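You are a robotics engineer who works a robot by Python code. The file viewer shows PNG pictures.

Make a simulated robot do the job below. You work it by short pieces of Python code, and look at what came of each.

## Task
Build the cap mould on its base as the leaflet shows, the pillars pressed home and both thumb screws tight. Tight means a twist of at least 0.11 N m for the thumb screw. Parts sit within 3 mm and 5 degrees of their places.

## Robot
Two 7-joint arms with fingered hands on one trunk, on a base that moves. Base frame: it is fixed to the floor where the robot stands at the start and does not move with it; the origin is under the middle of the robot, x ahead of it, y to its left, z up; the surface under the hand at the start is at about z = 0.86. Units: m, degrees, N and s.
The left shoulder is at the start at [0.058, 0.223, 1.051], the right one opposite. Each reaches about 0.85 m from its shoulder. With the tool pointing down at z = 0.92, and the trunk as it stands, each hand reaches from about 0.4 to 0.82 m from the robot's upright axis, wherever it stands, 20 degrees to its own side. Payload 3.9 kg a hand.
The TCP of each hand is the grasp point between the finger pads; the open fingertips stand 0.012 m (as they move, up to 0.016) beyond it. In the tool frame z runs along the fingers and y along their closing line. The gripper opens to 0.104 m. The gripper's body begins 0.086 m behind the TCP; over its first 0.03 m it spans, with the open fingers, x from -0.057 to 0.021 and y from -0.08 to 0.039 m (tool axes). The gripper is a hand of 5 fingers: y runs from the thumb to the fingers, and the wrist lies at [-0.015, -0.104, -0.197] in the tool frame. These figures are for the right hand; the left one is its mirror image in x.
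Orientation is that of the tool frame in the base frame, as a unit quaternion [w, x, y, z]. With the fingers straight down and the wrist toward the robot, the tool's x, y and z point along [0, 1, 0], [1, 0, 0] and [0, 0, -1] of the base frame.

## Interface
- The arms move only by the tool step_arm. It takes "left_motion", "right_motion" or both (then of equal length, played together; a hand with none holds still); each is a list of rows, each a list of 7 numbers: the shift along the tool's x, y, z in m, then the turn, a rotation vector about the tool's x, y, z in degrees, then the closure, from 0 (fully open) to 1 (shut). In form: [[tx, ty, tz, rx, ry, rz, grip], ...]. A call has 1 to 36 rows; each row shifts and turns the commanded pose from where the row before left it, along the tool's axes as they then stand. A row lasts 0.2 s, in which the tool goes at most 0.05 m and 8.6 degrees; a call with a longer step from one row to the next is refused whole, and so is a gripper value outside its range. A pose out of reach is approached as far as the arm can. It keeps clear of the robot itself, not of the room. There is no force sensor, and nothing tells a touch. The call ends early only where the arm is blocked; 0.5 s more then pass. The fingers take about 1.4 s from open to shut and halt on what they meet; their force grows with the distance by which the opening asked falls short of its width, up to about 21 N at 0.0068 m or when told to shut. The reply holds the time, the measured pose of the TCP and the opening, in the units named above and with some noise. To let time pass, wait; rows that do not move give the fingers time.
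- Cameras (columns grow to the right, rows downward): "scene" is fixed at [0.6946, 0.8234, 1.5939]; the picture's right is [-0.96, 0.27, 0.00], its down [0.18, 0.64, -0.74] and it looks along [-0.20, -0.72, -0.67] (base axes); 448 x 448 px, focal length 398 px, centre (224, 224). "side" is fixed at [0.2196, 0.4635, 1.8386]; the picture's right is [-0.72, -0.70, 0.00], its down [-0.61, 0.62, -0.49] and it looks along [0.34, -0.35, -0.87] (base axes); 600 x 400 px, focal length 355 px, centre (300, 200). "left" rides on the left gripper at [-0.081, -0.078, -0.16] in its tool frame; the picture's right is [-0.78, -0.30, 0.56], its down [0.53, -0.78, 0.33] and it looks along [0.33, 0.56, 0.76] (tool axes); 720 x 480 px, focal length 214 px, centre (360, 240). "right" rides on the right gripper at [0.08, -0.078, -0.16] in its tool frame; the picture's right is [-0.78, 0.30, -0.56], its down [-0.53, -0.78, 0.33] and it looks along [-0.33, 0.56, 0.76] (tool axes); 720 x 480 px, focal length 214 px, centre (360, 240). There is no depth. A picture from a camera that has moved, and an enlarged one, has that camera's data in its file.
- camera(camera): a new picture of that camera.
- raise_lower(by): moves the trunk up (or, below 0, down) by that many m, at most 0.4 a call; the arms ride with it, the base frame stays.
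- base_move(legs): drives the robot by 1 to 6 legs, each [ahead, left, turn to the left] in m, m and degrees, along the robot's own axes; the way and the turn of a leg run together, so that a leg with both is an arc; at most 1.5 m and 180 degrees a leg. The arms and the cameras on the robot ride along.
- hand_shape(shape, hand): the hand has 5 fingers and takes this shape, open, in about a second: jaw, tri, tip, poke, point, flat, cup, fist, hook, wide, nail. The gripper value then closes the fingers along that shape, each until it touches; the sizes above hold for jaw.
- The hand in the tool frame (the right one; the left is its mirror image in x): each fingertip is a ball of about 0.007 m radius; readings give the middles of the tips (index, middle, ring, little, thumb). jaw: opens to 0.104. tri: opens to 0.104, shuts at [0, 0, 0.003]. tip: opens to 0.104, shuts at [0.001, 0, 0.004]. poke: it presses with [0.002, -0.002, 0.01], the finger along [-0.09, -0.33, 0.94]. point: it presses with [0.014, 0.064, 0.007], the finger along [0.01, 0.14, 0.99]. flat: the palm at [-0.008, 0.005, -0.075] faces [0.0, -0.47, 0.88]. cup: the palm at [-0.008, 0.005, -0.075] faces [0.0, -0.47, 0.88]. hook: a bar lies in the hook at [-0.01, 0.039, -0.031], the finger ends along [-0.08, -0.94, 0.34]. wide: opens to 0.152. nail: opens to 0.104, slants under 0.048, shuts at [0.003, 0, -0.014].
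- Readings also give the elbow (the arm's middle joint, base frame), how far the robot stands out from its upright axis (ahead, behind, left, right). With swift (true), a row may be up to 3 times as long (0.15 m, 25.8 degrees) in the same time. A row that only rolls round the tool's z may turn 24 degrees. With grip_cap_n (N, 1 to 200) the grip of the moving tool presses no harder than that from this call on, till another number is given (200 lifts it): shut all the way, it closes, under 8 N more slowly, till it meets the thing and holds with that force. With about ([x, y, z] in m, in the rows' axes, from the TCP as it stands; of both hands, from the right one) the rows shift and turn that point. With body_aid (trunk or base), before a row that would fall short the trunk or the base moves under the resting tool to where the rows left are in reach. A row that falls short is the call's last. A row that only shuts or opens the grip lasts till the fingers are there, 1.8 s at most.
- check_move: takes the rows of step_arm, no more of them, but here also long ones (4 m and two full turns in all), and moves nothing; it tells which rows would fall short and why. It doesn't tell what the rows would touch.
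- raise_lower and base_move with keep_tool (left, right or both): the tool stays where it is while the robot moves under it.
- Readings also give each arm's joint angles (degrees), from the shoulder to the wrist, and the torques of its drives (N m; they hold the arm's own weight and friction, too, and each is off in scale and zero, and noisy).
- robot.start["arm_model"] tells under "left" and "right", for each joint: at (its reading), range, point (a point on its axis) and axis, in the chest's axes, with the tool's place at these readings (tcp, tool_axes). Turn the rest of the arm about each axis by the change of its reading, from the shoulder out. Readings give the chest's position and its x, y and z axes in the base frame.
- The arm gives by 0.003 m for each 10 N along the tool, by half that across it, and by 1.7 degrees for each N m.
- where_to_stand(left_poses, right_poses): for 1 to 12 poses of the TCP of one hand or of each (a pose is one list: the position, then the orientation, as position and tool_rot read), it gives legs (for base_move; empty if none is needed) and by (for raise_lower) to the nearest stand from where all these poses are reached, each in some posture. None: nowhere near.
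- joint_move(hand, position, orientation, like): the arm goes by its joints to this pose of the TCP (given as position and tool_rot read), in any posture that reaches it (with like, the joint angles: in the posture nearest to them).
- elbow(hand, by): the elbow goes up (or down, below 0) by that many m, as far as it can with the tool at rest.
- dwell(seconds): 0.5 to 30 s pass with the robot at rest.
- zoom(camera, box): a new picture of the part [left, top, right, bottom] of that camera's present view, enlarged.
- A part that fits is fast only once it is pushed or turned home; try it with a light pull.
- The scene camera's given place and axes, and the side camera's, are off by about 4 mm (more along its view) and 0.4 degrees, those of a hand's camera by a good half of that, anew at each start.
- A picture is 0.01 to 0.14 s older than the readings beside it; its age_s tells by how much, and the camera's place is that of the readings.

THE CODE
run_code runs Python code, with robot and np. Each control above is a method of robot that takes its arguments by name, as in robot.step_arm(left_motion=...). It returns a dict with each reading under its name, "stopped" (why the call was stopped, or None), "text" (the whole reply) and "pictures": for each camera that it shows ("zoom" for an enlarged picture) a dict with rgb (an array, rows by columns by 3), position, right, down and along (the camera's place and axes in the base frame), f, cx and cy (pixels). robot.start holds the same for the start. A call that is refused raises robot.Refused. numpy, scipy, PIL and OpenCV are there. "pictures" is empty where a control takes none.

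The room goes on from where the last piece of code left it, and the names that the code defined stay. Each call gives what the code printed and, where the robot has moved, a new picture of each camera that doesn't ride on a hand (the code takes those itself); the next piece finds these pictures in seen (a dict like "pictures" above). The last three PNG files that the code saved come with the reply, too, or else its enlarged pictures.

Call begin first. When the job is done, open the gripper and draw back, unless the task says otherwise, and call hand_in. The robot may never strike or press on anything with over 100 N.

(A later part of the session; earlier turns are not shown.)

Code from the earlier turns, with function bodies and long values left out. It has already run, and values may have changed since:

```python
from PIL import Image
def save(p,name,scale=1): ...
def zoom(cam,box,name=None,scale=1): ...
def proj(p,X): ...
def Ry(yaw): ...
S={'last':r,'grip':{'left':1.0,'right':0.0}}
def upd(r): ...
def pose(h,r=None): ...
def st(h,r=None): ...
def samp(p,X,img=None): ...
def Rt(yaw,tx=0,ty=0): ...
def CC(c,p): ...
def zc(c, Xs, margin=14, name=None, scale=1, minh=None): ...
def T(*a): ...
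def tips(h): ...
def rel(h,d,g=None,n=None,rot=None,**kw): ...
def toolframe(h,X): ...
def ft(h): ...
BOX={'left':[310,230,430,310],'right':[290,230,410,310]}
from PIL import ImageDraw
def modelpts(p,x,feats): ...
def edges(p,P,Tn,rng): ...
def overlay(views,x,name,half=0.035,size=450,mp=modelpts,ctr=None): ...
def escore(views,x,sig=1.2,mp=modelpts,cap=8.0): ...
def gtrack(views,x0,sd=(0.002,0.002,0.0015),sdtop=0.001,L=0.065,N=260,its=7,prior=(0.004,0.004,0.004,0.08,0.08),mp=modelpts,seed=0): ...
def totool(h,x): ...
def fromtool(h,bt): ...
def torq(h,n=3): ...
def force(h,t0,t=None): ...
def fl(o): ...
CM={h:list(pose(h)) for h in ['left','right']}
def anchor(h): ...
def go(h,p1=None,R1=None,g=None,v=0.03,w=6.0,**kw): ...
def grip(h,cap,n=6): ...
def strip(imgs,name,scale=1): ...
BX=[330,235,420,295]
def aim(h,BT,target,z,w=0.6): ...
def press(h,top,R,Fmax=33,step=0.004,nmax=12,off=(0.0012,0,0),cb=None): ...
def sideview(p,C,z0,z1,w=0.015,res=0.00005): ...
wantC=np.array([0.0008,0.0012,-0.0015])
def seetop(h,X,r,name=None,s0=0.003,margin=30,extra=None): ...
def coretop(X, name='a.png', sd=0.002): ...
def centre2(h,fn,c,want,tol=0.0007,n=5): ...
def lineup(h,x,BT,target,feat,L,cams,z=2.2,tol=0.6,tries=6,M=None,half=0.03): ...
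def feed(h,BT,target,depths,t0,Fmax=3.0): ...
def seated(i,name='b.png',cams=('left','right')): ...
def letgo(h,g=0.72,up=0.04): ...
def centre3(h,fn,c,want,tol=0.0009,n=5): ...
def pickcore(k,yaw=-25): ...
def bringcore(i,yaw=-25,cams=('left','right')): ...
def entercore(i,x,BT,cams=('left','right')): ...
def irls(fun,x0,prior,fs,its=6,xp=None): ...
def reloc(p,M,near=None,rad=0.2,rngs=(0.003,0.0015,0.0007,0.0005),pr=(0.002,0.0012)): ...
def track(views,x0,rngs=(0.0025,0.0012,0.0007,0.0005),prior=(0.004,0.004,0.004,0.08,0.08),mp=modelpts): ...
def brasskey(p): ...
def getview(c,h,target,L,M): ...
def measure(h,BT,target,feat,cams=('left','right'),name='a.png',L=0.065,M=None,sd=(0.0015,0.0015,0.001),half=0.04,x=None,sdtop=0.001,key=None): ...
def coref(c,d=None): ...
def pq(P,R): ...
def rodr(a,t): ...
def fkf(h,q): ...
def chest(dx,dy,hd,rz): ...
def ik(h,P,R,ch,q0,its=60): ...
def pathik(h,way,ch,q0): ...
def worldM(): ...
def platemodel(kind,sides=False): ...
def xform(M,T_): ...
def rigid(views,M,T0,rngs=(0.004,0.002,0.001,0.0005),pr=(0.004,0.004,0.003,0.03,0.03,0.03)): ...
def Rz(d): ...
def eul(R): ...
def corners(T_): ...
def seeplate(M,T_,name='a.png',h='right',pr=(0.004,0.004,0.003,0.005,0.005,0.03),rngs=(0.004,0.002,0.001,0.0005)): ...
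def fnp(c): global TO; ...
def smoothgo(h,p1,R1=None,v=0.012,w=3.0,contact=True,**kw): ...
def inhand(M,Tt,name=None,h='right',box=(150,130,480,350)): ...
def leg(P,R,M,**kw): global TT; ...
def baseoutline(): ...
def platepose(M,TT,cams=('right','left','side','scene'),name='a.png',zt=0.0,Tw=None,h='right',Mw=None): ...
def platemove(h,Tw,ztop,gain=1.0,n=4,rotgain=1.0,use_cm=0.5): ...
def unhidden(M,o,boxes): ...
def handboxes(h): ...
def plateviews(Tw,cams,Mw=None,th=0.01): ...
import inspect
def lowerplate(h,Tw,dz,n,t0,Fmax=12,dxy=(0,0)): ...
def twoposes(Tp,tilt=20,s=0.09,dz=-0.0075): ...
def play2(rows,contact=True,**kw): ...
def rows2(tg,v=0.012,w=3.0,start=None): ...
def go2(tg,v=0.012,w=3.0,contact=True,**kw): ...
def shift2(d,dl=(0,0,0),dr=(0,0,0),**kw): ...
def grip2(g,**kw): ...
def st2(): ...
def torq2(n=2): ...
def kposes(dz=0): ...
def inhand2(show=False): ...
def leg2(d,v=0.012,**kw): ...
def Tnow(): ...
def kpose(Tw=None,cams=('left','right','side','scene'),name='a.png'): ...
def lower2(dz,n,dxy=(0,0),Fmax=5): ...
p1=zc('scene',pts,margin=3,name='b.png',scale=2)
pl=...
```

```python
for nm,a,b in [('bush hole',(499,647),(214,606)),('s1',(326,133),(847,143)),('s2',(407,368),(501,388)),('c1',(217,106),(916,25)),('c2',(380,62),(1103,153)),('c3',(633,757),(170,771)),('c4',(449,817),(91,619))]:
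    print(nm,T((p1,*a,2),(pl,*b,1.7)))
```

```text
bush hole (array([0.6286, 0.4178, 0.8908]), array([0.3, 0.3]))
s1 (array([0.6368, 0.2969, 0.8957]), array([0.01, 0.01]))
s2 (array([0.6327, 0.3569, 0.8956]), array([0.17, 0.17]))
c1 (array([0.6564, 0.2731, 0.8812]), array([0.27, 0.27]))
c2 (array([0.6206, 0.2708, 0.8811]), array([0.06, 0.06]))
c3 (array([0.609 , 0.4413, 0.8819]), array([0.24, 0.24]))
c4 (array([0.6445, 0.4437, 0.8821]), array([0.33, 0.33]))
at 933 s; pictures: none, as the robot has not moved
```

```python
def fitshape(views,ffun,x0,pr,rngs=(0.001,0.0006,0.0004)):
    # x = [X,Y,Z, shape params...]
    mp=lambda p,x,f:modelpts(p,np.array([x[0],x[1],x[2],0,0]),ffun(*x[3:]))
    x=np.array(x0,float);x0=x.copy()
    for rng in rngs:
        fx=[len(mp(p,x,None)[0]) for p in views]
        E=[edges(p,*mp(p,x,None),rng) for p in views]
        def res(x,c=True):
            r=[(((proj(p,mp(p,x,None)[0])-e)*n).sum(1)*mpp*1e3)[ok] for p,(e,n,ok,mpp) in zip(views,E)]
            return np.concatenate(r) if c else r
        x,_=irls(res,x,pr,max(0.12,rng*300),xp=x0)
    return x,['%d/%d'%((np.abs(r)<0.25).sum(),len(r)) for r in res(x,False)],mp
fb=lambda r,ch,hh:[('arc',0,r-ch,-80,80),('arc',-ch,r,-80,80),('arc',0,r-ch,120,240),('arc',-hh,r,-70,70)]
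x,q,mp=fitshape([p1,pl],fb,[0.6286,0.4178,0.8935,0.010,0.001,0.012],[0.002]*3+[0.001,0.0005,0.002]);print(x,q)
overlay([(p1,None),(pl,None)],x,'a.png',0.02,500,mp=mp);XB=x[:3].copy()
for k,X in enumerate([[0.6368,0.2969,0.8957],[0.6327,0.3569,0.8956]]):
    x,q,mp=fitshape([p1,pl],fb,X+[0.008,0.0008,0.014],[0.002]*3+[0.001,0.0005,0.002]);print(x,q)
overlay([(p1,None),(pl,None)],x,'b.png',0.02,500,mp=mp)
print(wantC)
```

```text
[0.6285 0.4175 0.8929 0.0102 0.0002 0.0126] ['48/81', '55/81']
[0.6368 0.2971 0.896  0.0079 0.001  0.014 ] ['52/80', '71/80']
[0.6326 0.3575 0.8964 0.008  0.001  0.0139] ['45/79', '74/81']
[ 0.0008  0.0012 -0.0015]
at 933 s; pictures: a.png, b.png
```

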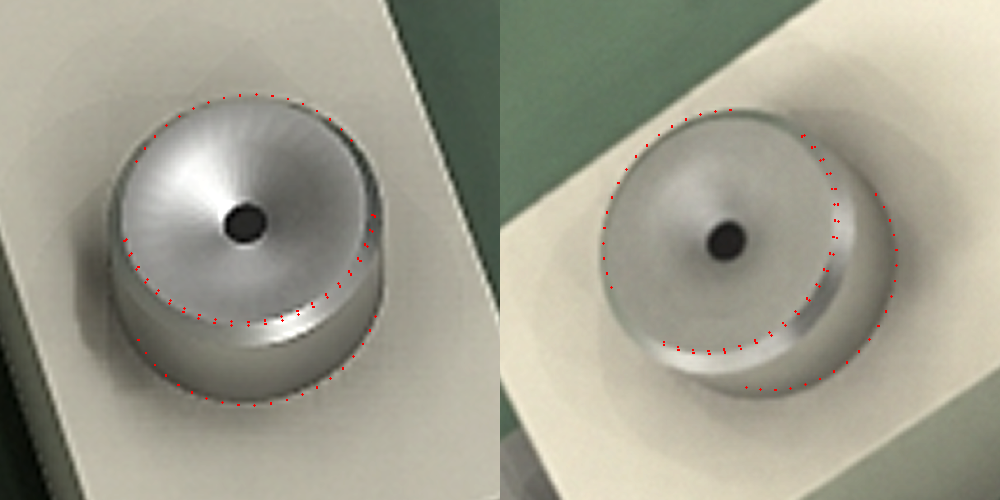

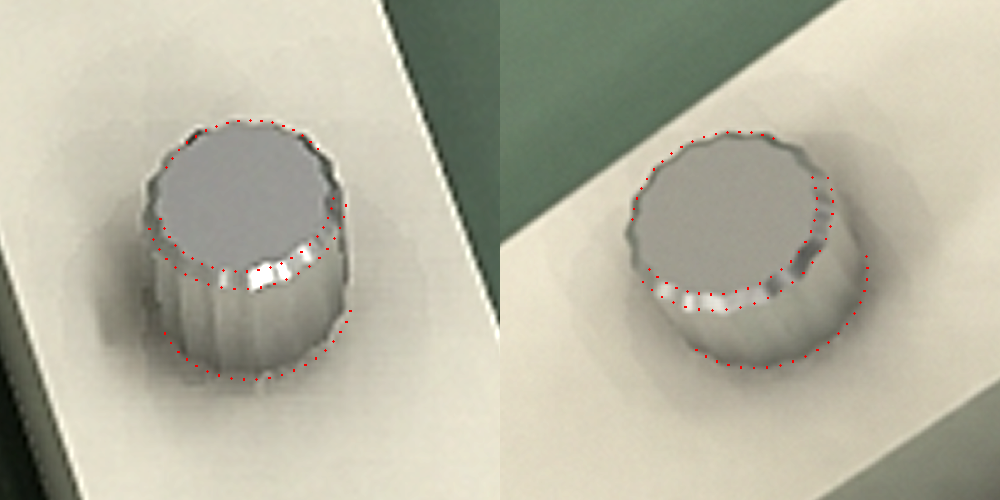

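```python
fb2=lambda r,ch,hh,d:[('arc',0,r-ch,-110,110),('arc',-ch,r,-80,80),('arc',-ch,r,120,240),('arc',-hh,r,-70,70),('arc',-d,0.0017,0,353)]
x,q,mp=fitshape([p1,pl],fb2,[0.6286,0.4176,0.893,0.011,0.0012,0.011,0.0022],[0.002]*3+[0.001,0.0005,0.002,0.002],rngs=(0.0006,0.0005,0.0004));print(x,q)
overlay([(p1,None),(pl,None)],x,'a.png',0.02,500,mp=mp);XB=x[:3].copy()
```

```text
[0.6287 0.4175 0.8924 0.0111 0.0013 0.0101 0.0019] ['130/139', '46/139']
at 933 s; pictures: a.png
```

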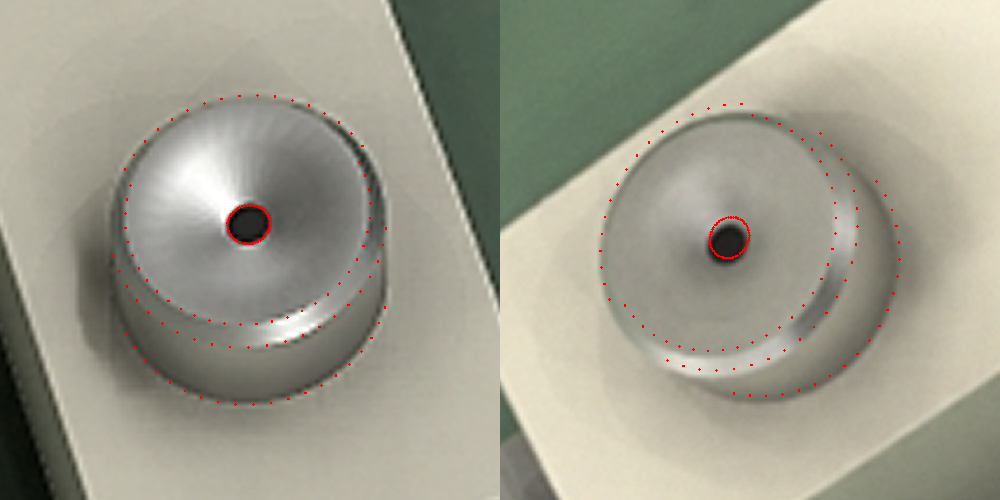

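```python
XB[2]=0.8918
def parttop(h,X,f,name='a.png',sd=0.002):
    X=np.array(X,float);v=zc(h,[X,X-[0,0,0.02]],margin=30)
    mp=lambda p,x,f:modelpts(p,np.array([x[0],x[1],X[2],0,0]),f)
    g=np.arange(-2.5*sd,2.51*sd,0.0004);best=max((escore([(v,f)],np.array([X[0]+a,X[1]+b,X[2],0,0]),1.5,mp),a,b) for a in g for b in g)
    x,q=track([(v,f)],np.array([X[0]+best[1],X[1]+best[2],X[2],0,0]),rngs=(0.0005,0.0004),mp=mp);x[2]=X[2]
    if name:overlay([(v,f)],x,name,0.035,450,mp=mp)
    print('top',x[:3],q,'tool',(toolframe(h,x[:3])*1e3).round(1));return x[:3].copy()
FB=fb2(0.011,0.0012,0.010,0.002)
go('left',XB+[0,0,0.035],-25,g=0.66,v=0.015)
c=parttop('left',XB,FB)
wantB=np.array([0.0008,0.0012,0.003])
go('left',c-Ry(-25)@wantB,-25,v=0.006)
c,ok=centre3('left',lambda c:parttop('left',c,FB,sd=0.001),c,wantB);print(ok);ft('left')
t0=torq('left',2)
for i in range(4):
    rel('left',[0,0,-0.001],n=2,contact=True);F=force('left',t0,torq('left',2));print(pose('left')[0],CM['left'][0],F.round(1),(tips('left')[[0,1,4],2]-0.8817).round(4))
    if F[2]<-1.2:break
c=parttop('left',c,FB,sd=0.001)
ps=zc('scene',[XB+[a,b,0] for a in(-0.03,0.03) for b in(-0.03,0.03)],margin=3,name='b.png',scale=1.5)
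```

```text
top [0.6299 0.4178 0.8918] ['131/140'] tool [-0.1  0.9 36.1]
top [0.6312 0.4178 0.8918] ['128/140'] tool [-1.4  3.2  4.4]
top [0.6293 0.4179 0.8918] ['132/140'] tool [ 1.4 -2.   2.8]
top [0.6301 0.4186 0.8918] ['127/140'] tool [1.2 2.6 4.4]
top [0.6297 0.4185 0.8918] ['126/140'] tool [0.1 1.4 4.1]
top [0.6306 0.4182 0.8918] ['130/140'] tool [0.4 2.5 3.8]
False
gap 0.0363 [[-9.1, 24.3, 3.3], [9.0, 25.7, 4.3], [-0.3, -25.4, 2.4]] t 941.9
[0.6285 0.4189 0.8956] [0.6284 0.4181 0.8934] [ 0.6  0.2 -2.1] [0.0102 0.0098 0.0113]
top [0.6302 0.4185 0.8918] ['120/140'] tool [0.4 1.6 3.8]
at 944 s; pictures: scene, side, a.png, b.png
```

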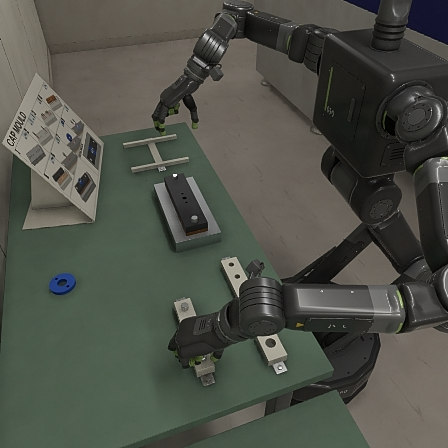

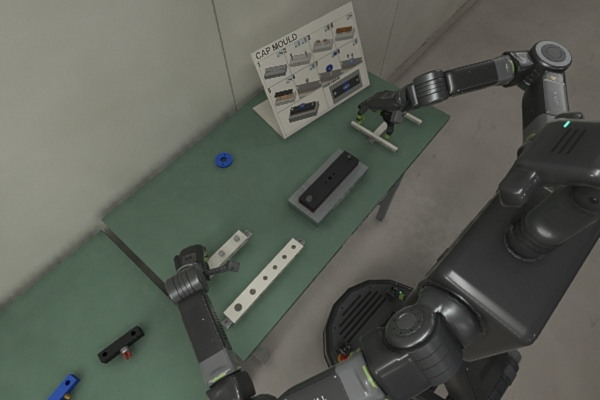

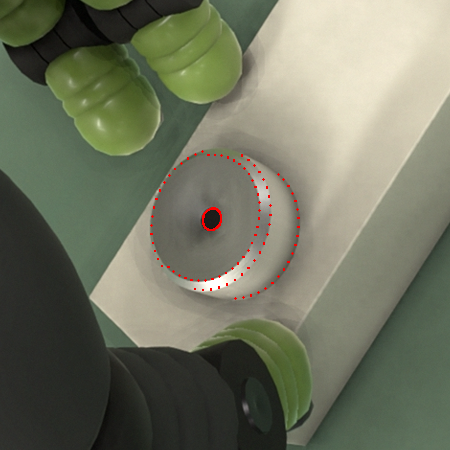

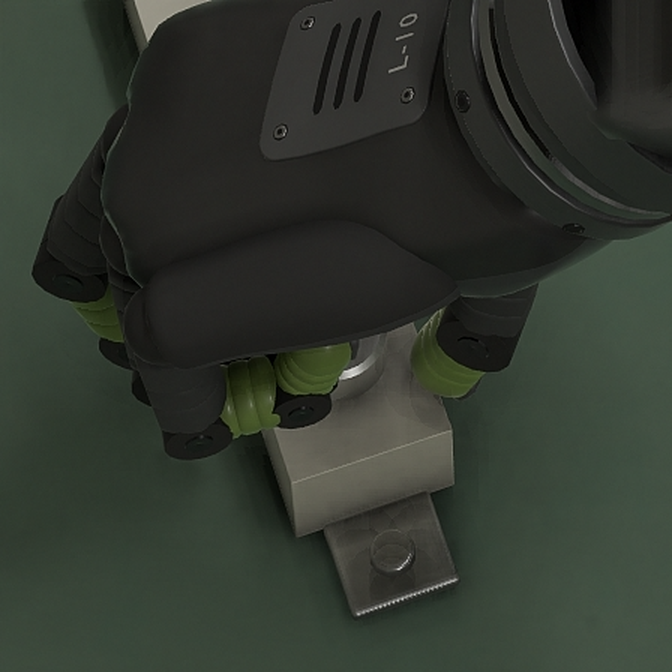

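```python
rel('left',[0,0,0.0014],n=2,contact=True);print(pose('left')[0],force('left',t0,torq('left',1)).round(1))
grip('left',4);ims=[zoom('left',BX)]
rel('left',[0,0,0.005],n=3,contact=True);upd(robot.dwell(seconds=2));ft('left');ims.append(zoom('left',BX));strip(ims,'a.png')
print(pose('left')[0])
ps=zc('scene',[XB+[a,b,0] for a in(-0.03,0.03) for b in(-0.03,0.03)],margin=3,name='b.png',scale=1.5)
```

```text
[0.6287 0.4189 0.8958] [ 1.6  0.2 -1. ]
gaps [0.0152, 0.0147, 0.0147]
gap 0.0147 [[-9.1, 13.2, 4.2], [9.0, 11.1, 2.7], [-0.1, -18.2, 3.7]] t 949.0
gap 0.0129 [[-9.1, 13.2, 4.2], [7.8, 11.0, 5.0], [-0.1, -18.2, 3.7]] t 952.0
[0.6288 0.4197 0.8994]
at 952 s; pictures: scene, side, a.png, b.png
```

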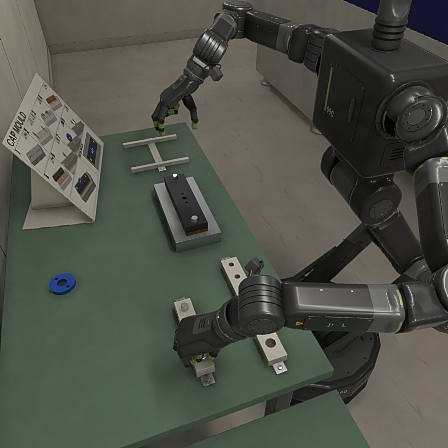

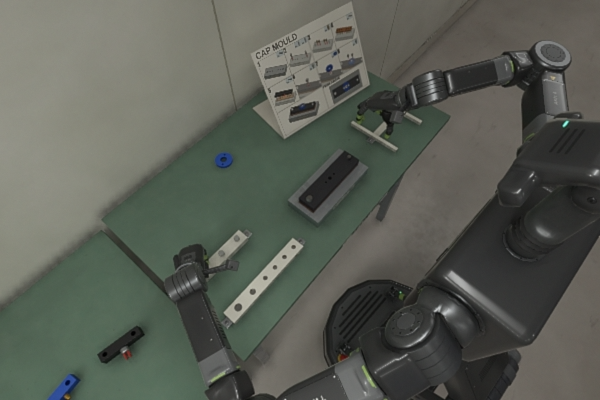

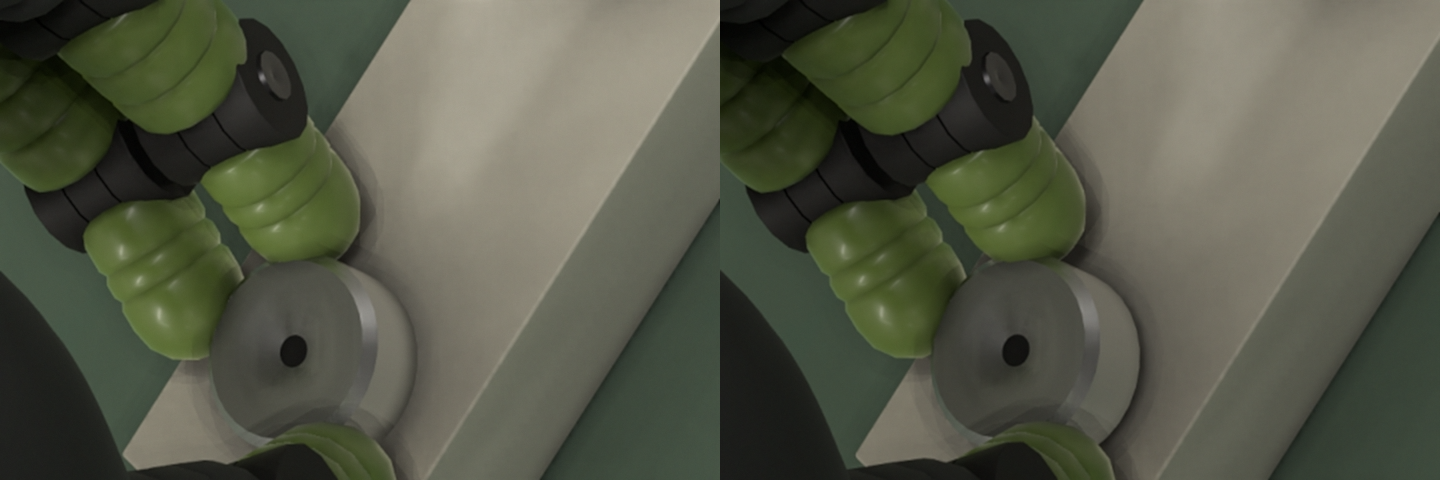

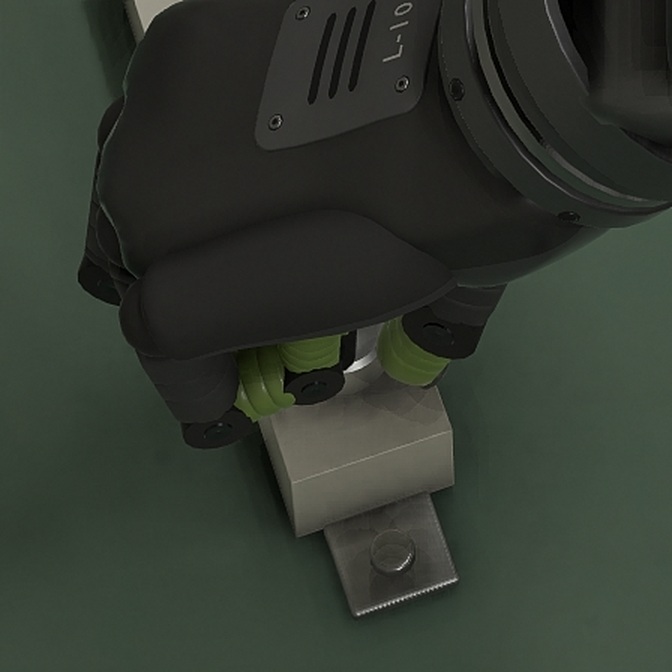

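```python
def parttool(h,X,f,name=None,L=0.02,box=None,prior=(0.002,0.002,0.002,0.08,0.08)):
    # in-hand pose of an upright part: world x (top centre, tilt) from own camera only
    v=CC(h,zoom(h,box or (BX if h=='left' else [300,235,390,295])))
    x,q=gtrack([(v,f)],np.array(X),sd=(0.001,0.001,0.001),sdtop=0.001,L=L,N=120,its=5,prior=prior)
    if name:overlay([(v,f)],x,name,0.025,450)
    bt=totool(h,x);print('in tool',(bt[0]*1e3).round(2),'axis',bt[1].round(3),q,'gap',S['last'][h+'_finger_gap'],'t',S['last']['clock']);return bt,v
FBh=[('arc',0,0.0098,-50,110),('arc',-0.0012,0.011,-45,80),('arc',-0.0012,0.011,120,260),('arc',-0.010,0.011,-45,70),('arc',-0.002,0.0017,0,353)]
p,R=pose('left');bt=(np.array([0.0004,0.0016,0.0035]),np.array([0,0,-1.0]))
bt,v0=parttool('left',fromtool('left',bt),FBh,'b.png')
rel('left',[0,0,0.003],n=2,contact=True)
for i in range(2):
    upd(robot.dwell(seconds=8));bt,v1=parttool('left',fromtool('left',bt),FBh,'b.png')
strip([v0,v1],'a.png')
```

```text
in tool [-0.43  0.45  4.2 ] axis [-0.006  0.004 -1.   ] ['117/125'] gap 0.0129 t 952.0
in tool [-0.25  0.52  4.1 ] axis [-0.006  0.017 -1.   ] ['111/125'] gap 0.0134 t 960.7
in tool [-0.45  0.49  4.54] axis [-0.023 -0.03  -0.999] ['113/125'] gap 0.0125 t 968.7
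at 969 s; pictures: scene, side, b.png, a.png
```

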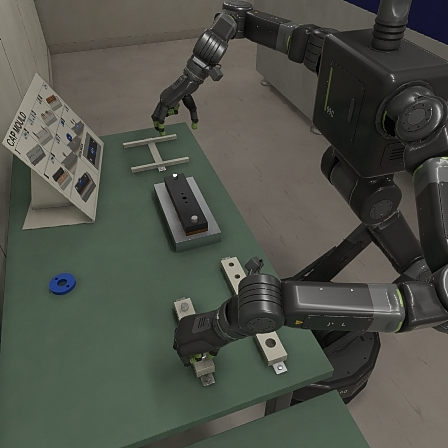

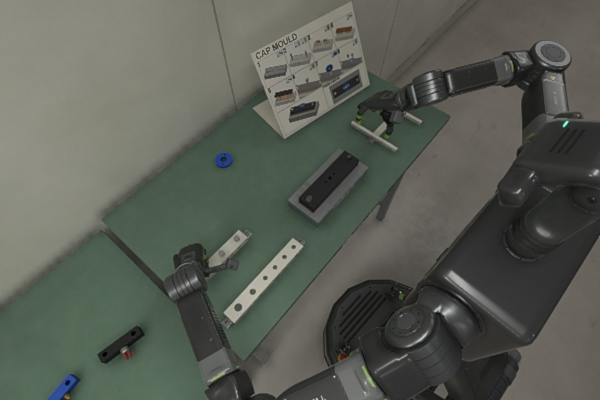

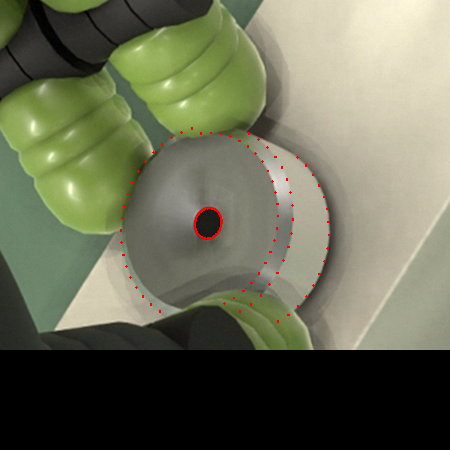

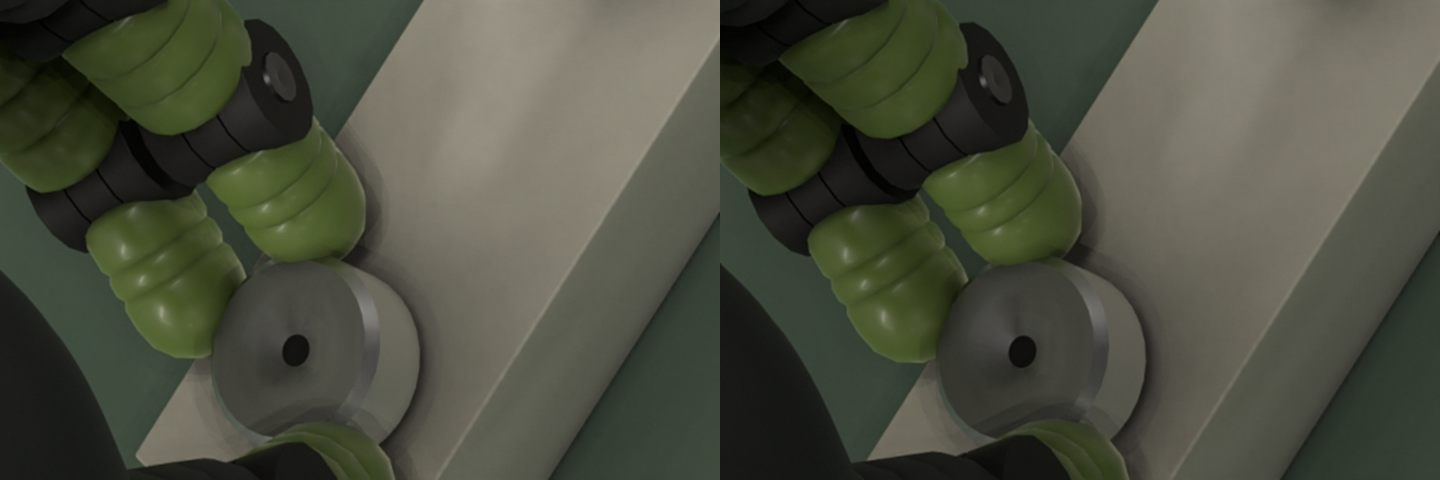

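```python
rel('left',[0,0,0.017],n=5,contact=True);ft('left')
bt,v1=parttool('left',fromtool('left',bt),FBh,None,box=[325,235,445,315]);x=fromtool('left',bt);print(x)
save(v1,'a.png',1.5)
ps=zc('scene',[XB+[a,b,0.01] for a in(-0.03,0.03) for b in(-0.03,0.03)],margin=3,name='b.png',scale=1.5)
for L in(0.024,0.026,0.028,0.030):print(L,proj(v1,modelpts(v1,x,[('arc',-L,0.006,-10,10)])[0])[1]*1.5,proj(ps,modelpts(ps,x,[('arc',-L,0.006,-10,10)])[0])[1]*1.5)
```

```text
gap 0.0 [[-8.5, 4.7, 4.2], [7.4, 4.0, 4.4], [0.2, -10.2, 2.9]] t 970.2
in tool [-1.63  1.08  4.65] axis [ 0.065 -0.016 -0.998] ['55/125'] gap 0.0 t 970.2
[0.6278 0.417  0.9129 0.013  0.0662]
0.024 [552.2401 425.4052] [341.486  377.1453]
0.026 [561.7239 427.8429] [341.8093 381.3846]
0.028 [571.0709 430.2455] [342.1314 385.6081]
0.03 [580.284  432.6137] [342.4523 389.8159]
at 970 s; pictures: scene, side, a.png, b.png
```

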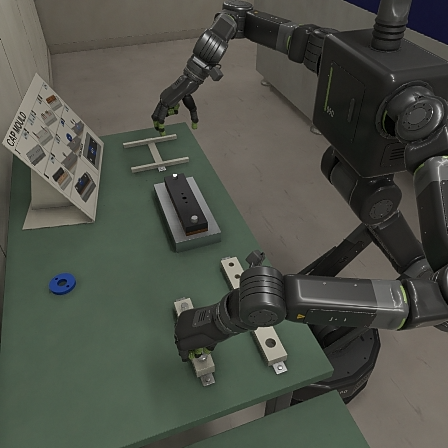

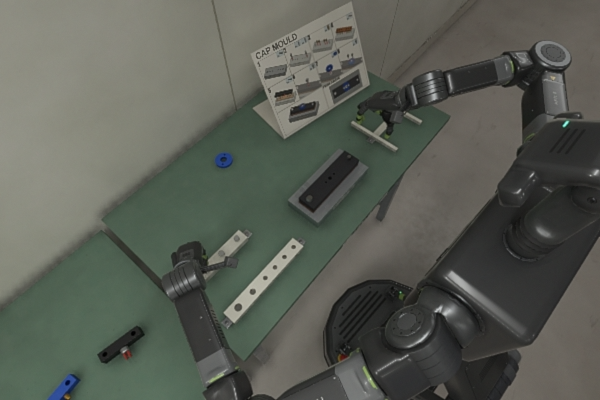

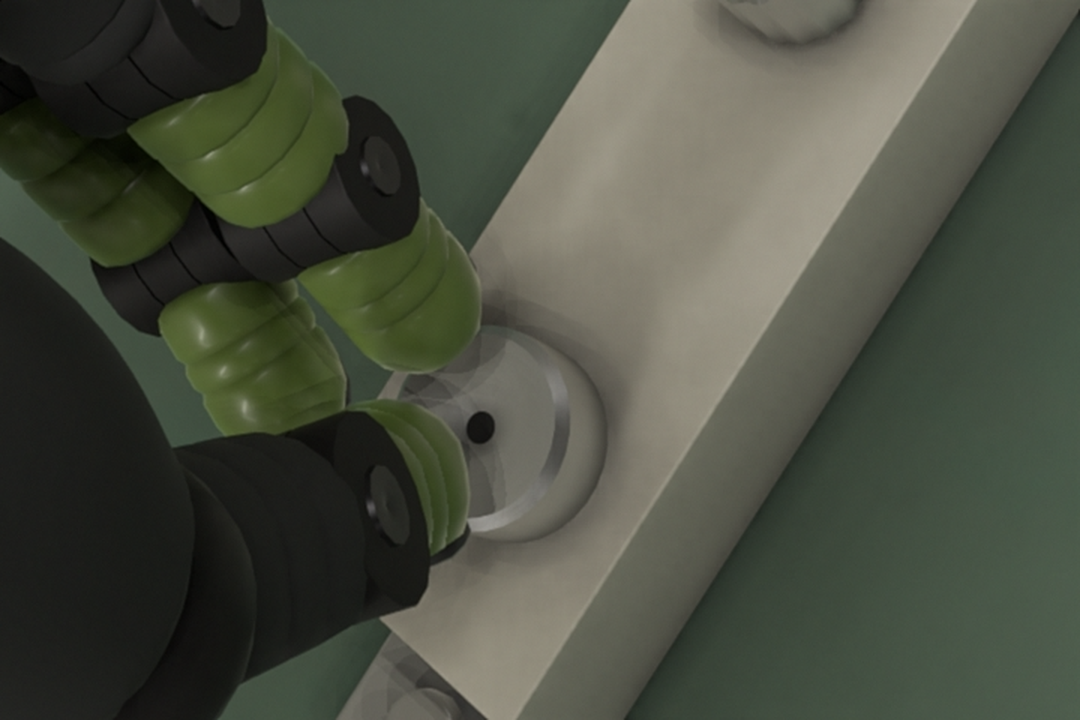

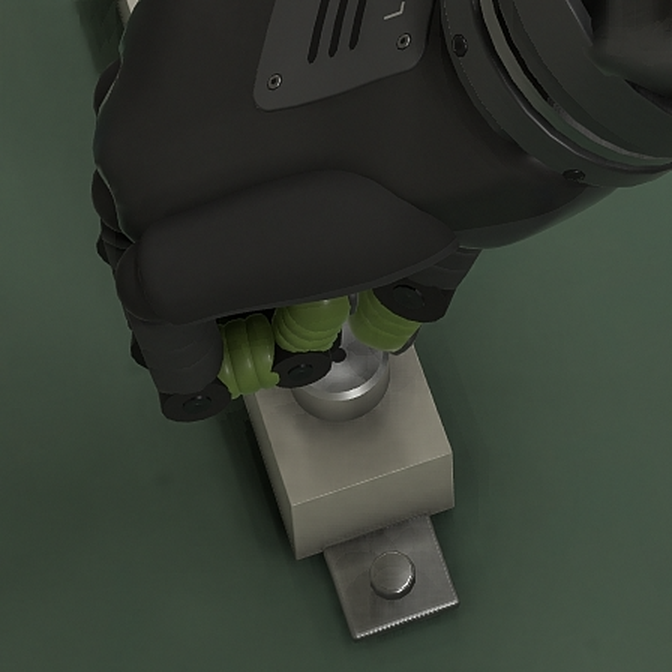

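```python
anchor('left');go('left',[0.62,0.36,0.99],-25,v=0.02)
upd(robot.hand_shape(shape='nail',hand='left'));S['grip']['left']=0;anchor('left')
go('left',[0.60,0.22,1.02],0,g=0.70,v=0.025);upd(robot.dwell(seconds=1.5))
go('right',[0.66,0.0,0.985],10,v=0.025);st2()
print(S['last']['left_fingertips'],S['last']['left_finger_gap'])
P=pose('left')[0]
pr_=zc('right',[P+[a,0,b] for a in(-0.04,0.04) for b in(-0.015,0.05)],margin=3,name='a.png',scale=1.5);print(pr_['position'])
zoom('left',[310,220,430,300],'b.png',1.5)
```

```text
left [0.6011 0.2213 1.0183] lag [ 0.6  1.6 -1.7] [-0.  -0.   0.2] gap 0.031 q [57, 42, -48, 117, 41, -96, 54]
right [0.6597 0.0014 0.986 ] lag [-0.2  1.1  0.8] [-0.1 -0.  -0.1] gap 0.0774 q [89, 26, -95, 96, 54, -68, 68]
chest [0.0932, 0.0403, 1.2204] t 978.4
[[-0.0023, 0.022, -0.0133], [0.0089, -0.0038, -0.0468], [0.0249, -0.0071, -0.054], [0.036, -0.008, -0.0607], [-0.0019, -0.0227, -0.0141]] 0.031
[0.5677 0.0684 1.1468]
at 978 s; pictures: scene, side, a.png, b.png
```

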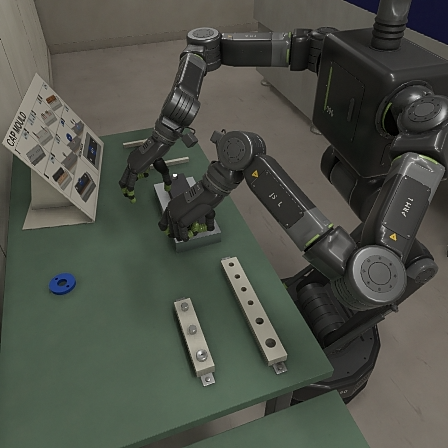

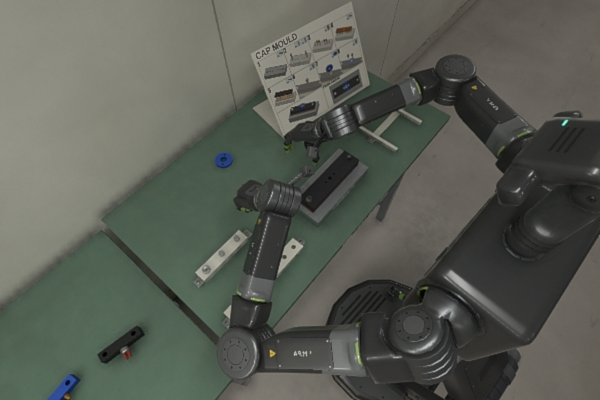

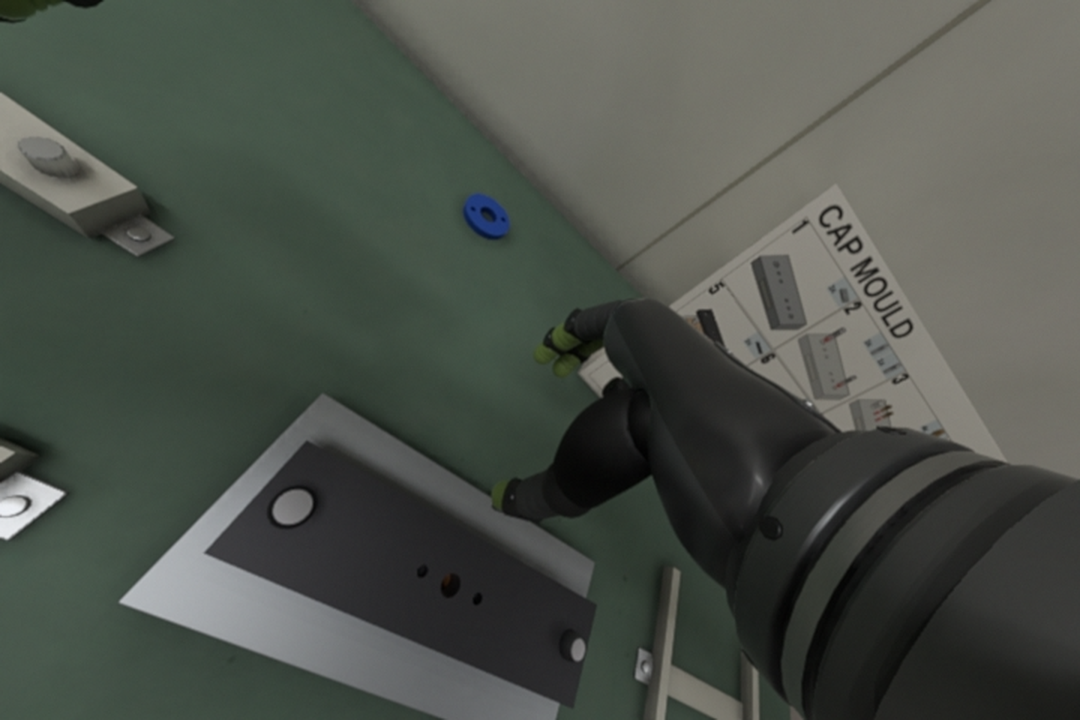

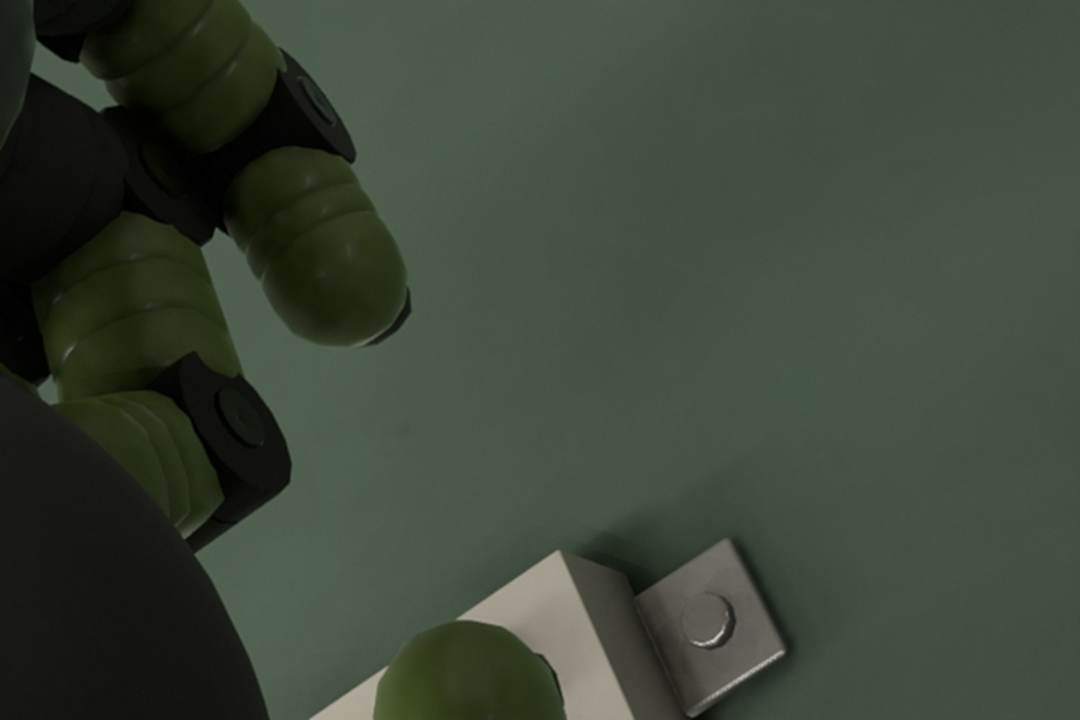

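```python
go('left',[0.64,0.20,0.975],Rt(0,-38,0),v=0.02);go('right',[0.69,0.03,0.95],20,v=0.02);st2()
P,R=pose('left')
pr_=zc('right',[P+R@np.array([0,a,b]) for a in(-0.04,0.04) for b in(0.005,-0.04)],margin=3,name=None);print(R.T@(pr_['position']-P))
def rectview(p,O,U,V,half=0.04,res=0.0001,name='a.png',marks=()):
    g=np.arange(-half,half,res);X=O+g[None,:,None]*U+g[:,None,None]*V
    im=np.stack([samp(p,X,p['rgb'][...,k].astype(float)) for k in range(3)],-1);im=np.clip(im*min(3,235/np.percentile(im,99)),0,255)
    im=Image.fromarray(im.astype(np.uint8));d=ImageDraw.Draw(im);n=len(g)
    for t in np.arange(-half,half+1e-9,0.01):
        k=(t+half)/res;d.line([k,0,k,n],fill=(255,255,0) if abs(t)<1e-6 else (120,120,255));d.line([0,k,n,k],fill=(255,255,0) if abs(t)<1e-6 else (120,120,255))
    for m in marks:
        u,v=((m-O)@U+half)/res,((m-O)@V+half)/res;d.ellipse([u-3,v-3,u+3,v+3],fill=(255,0,0))
    im.save(name)
rectview(pr_,P+R@np.array([-0.002,0,-0.01]),R[:,1],R[:,2],marks=tips('left')[[0,4]]);print(S['last']['left_fingertips'],S['last']['left_finger_gap'])
```

```text
left [0.6397 0.2    0.974 ] lag [-0.4  0.  -1. ] [ 0.1 -0.   0. ] gap 0.031 q [37, 45, -34, 104, 61, -57, 48]
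right [0.6893 0.0321 0.9502] lag [-0.5  1.6  0.2] [-0.2 -0.   0. ] gap 0.0774 q [86, 20, -96, 84, 57, -57, 55]
chest [0.0934, 0.0421, 1.2198] t 981.9
[-0.1793 -0.0539 -0.0345]
[[-0.0023, 0.022, -0.0133], [0.0089, -0.0038, -0.0468], [0.0249, -0.0071, -0.054], [0.036, -0.008, -0.0607], [-0.0019, -0.0227, -0.0141]] 0.031
at 982 s; pictures: scene, side, a.png
```

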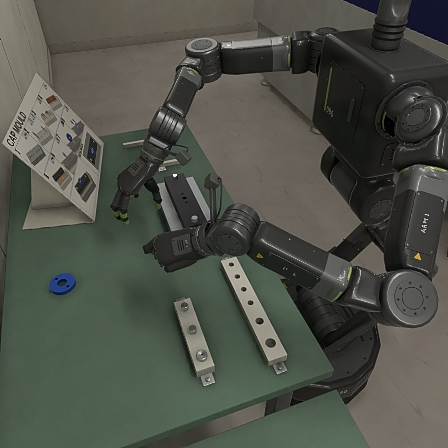

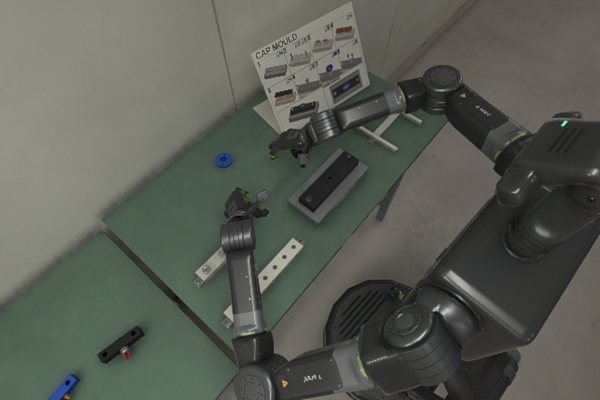

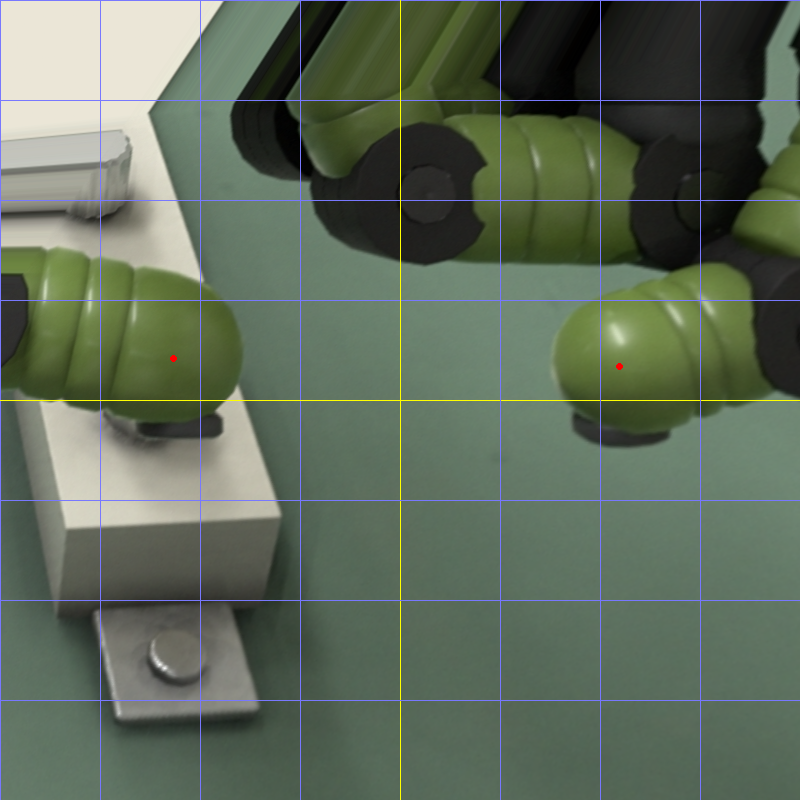

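```python
go('right',[0.62,-0.15,1.0],10,v=0.025)
go('left',[0.63,0.40,0.97],-50,v=0.02)
go('left',XB+[0,0,0.015],-50,v=0.012)
c=parttop('left',XB,FB)
wantN=np.array([-0.002,-0.0003,-0.0115])
go('left',c-Ry(-50)@wantN,-50,v=0.006)
FBn=[('arc',0,0.0098,-40,60),('arc',-0.0012,0.011,-40,60),('arc',-0.010,0.011,-45,60),('arc',-0.002,0.0017,0,353)]
c,ok=centre3('left',lambda c:parttop('left',c,FB,sd=0.001),c,wantN);print(ok);ft('left')
def touchdown(h,t0,step=0.001,n=8,Fmin=1.3):
    for i in range(n):
        rel(h,[0,0,-step],n=2,contact=True);F=force(h,t0,torq(h,2));print(pose(h)[0],'lag',((pose(h)[0]-CM[h][0])*1e3).round(1),F.round(1))
        if F[2]<-Fmin:return True
    return False
t0=torq('left',2);touchdown('left',t0)
c=parttop('left',c,FB,sd=0.001);ft('left')
ps=zc('scene',[XB+[a,b,0] for a in(-0.03,0.03) for b in(-0.03,0.03)],margin=3,name='b.png',scale=1.5)
```

```text
top [0.6305 0.4179 0.8918] ['125/140'] tool [ 1.4 -0.4 14.8]
top [0.631  0.4167 0.8918] ['126/140'] tool [ -3.3   0.2 -11.3]
top [0.6295 0.4164 0.8918] ['127/140'] tool [ -2.8  -1.  -12.5]
top [0.6297 0.4177 0.8918] ['130/140'] tool [ -0.2  -0.3 -12.2]
top [0.6296 0.4176 0.8918] ['131/140'] tool [-2.  -0.8 -9.6]
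top [0.6302 0.4173 0.8918] ['132/140'] tool [ -1.3   0.9 -12.1]
False
gap 0.031 [[-2.3, 22.0, -13.3], [8.9, -3.8, -46.8], [-1.9, -22.7, -14.1]] t 995.5
[0.6317 0.4186 0.879 ] lag [ 0.5 -0.3  0.3] [ 0.1 -0.2 -0.3]
[0.6317 0.4187 0.8779] lag [ 0.5 -0.2  0.2] [ 0.   0.  -0.1]
[0.6321 0.4187 0.878 ] lag [ 0.9 -0.2  1.3] [-0.3 -0.2 -1.6]
top [0.6302 0.417  0.8918] ['126/140'] tool [ -2.6   0.  -13.8]
gap 0.0311 [[-2.3, 22.0, -13.3], [8.9, -3.8, -46.8], [-1.9, -22.7, -14.1]] t 1001.3
at 1001 s; pictures: scene, side, a.png, b.png
```

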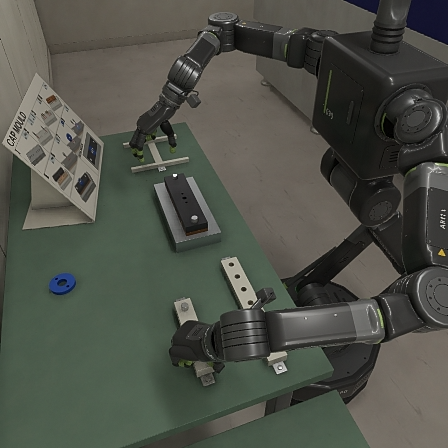

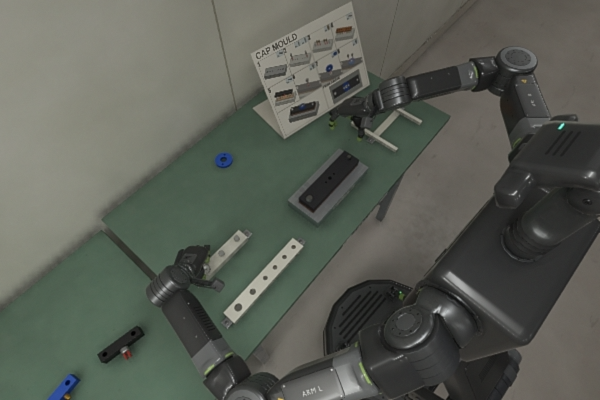

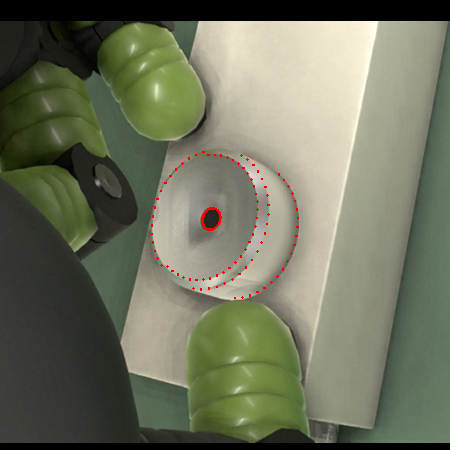

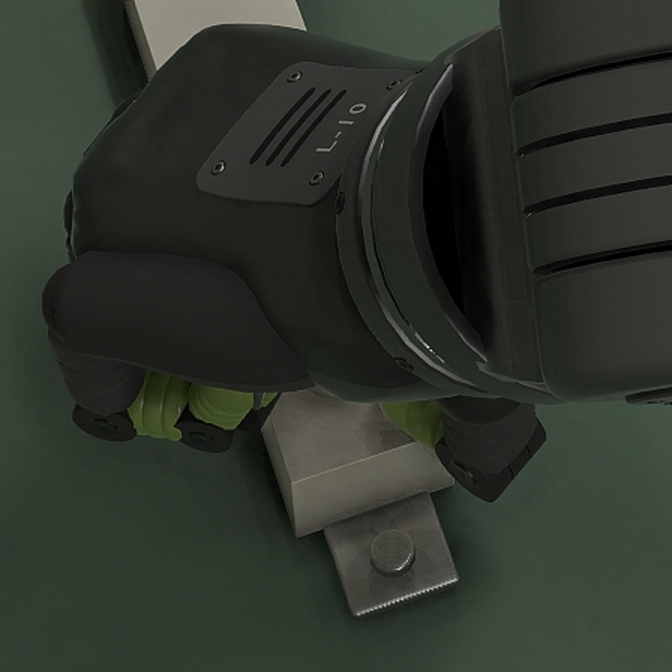

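```python
BN=[325,235,415,295]
grip('left',5);ims=[zoom('left',BN)];print(force('left',t0).round(1),pose('left')[0])
rel('left',[0,0,0.006],n=3,contact=True);upd(robot.dwell(seconds=2));ft('left');ims.append(zoom('left',BN));strip(ims,'a.png');print(force('left',t0).round(1),pose('left')[0])
ps=zc('scene',[XB+[a,b,0] for a in(-0.03,0.03) for b in(-0.03,0.03)],margin=3,name='b.png',scale=1.5)
```

```text
gaps [0.0184, 0.0179, 0.0179]
gap 0.0179 [[-2.9, 14.9, -14.5], [9.0, -2.2, -57.1], [-2.8, -17.2, -17.2]] t 1004.9
[-0.  -0.6 -1.1] [0.6318 0.4197 0.8779]
gap 0.0174 [[-2.9, 14.9, -14.5], [9.0, -2.2, -57.1], [-2.8, -17.2, -17.2]] t 1007.9
[ 0.1 -0.2  0.3] [0.6306 0.4194 0.8814]
at 1008 s; pictures: scene, side, a.png, b.png
```

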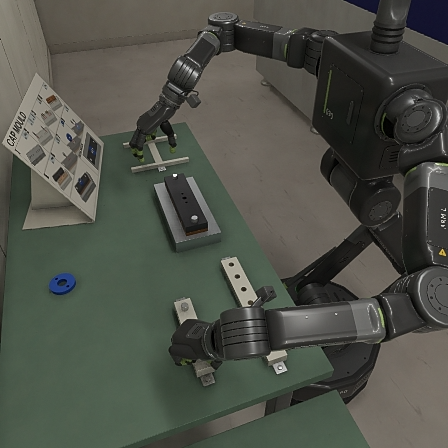

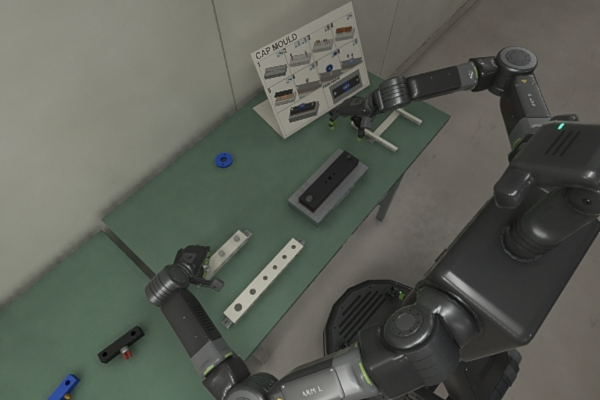

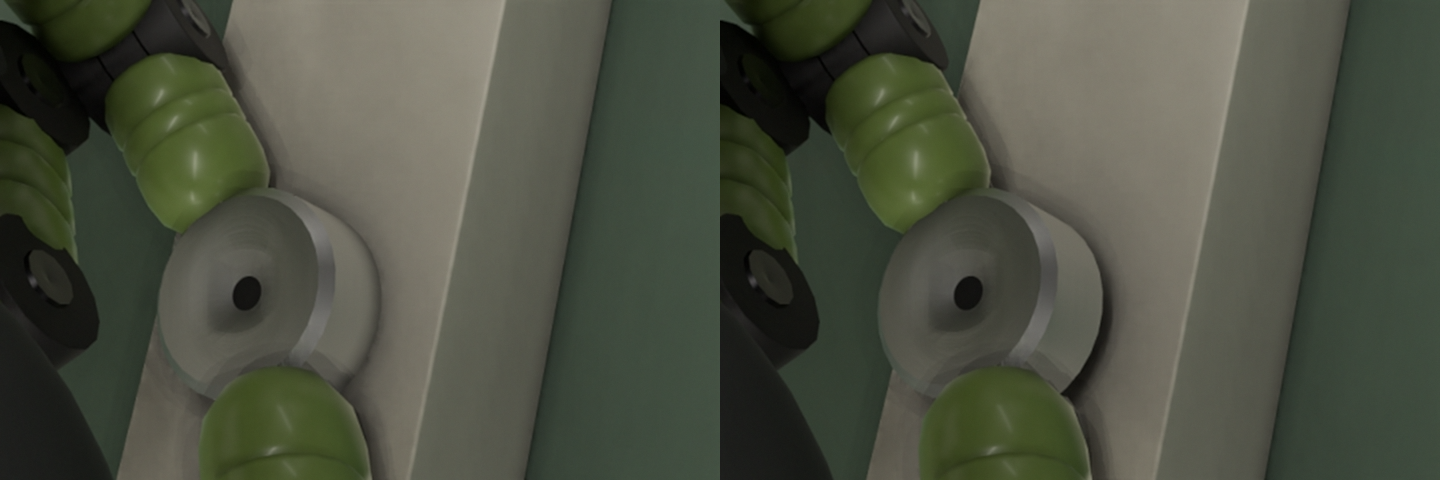

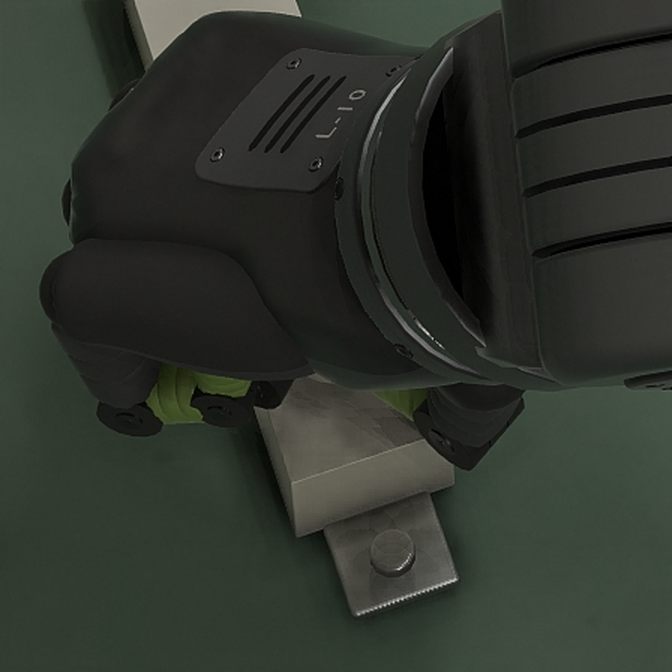

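```python
FBh=[('arc',0,0.0098,-20,100),('arc',-0.0012,0.011,-20,75),('arc',-0.0012,0.011,95,240),('arc',-0.010,0.011,-25,70),('arc',-0.002,0.0017,0,353)]
bt=(np.array([-0.0033,-0.001,-0.0155]),np.array([0,0,-1.0]))
bt,v0=parttool('left',fromtool('left',bt),FBh,'b.png',box=BN);bt0=bt;ims=[v0]
for i in range(3):
    smoothgo('left',CM['left'][0]+[0,0,0.004],v=0.004);F=force('left',t0,torq('left',1));print(pose('left')[0],F.round(1))
    bt,v1=parttool('left',fromtool('left',bt),FBh,'b.png',box=BN);ft('left')
    if np.linalg.norm(bt[0]-bt0[0])>0.0015:break
strip([v0,v1],'a.png')
```

```text
in tool [ -3.69   0.95 -16.52] axis [-0.027  0.037 -0.999] ['110/113'] gap 0.0174 t 1007.9
[0.6315 0.4177 0.8863] [ 0.2 -0.4  0.3]
in tool [ -2.6   -0.71 -16.46] axis [-0.052  0.013 -0.999] ['109/113'] gap 0.017 t 1009.3
gap 0.017 [[-3.5, 15.4, -14.2], [9.0, -2.2, -57.1], [-2.8, -17.7, -16.1]] t 1009.3
at 1009 s; pictures: scene, side, b.png, a.png
```

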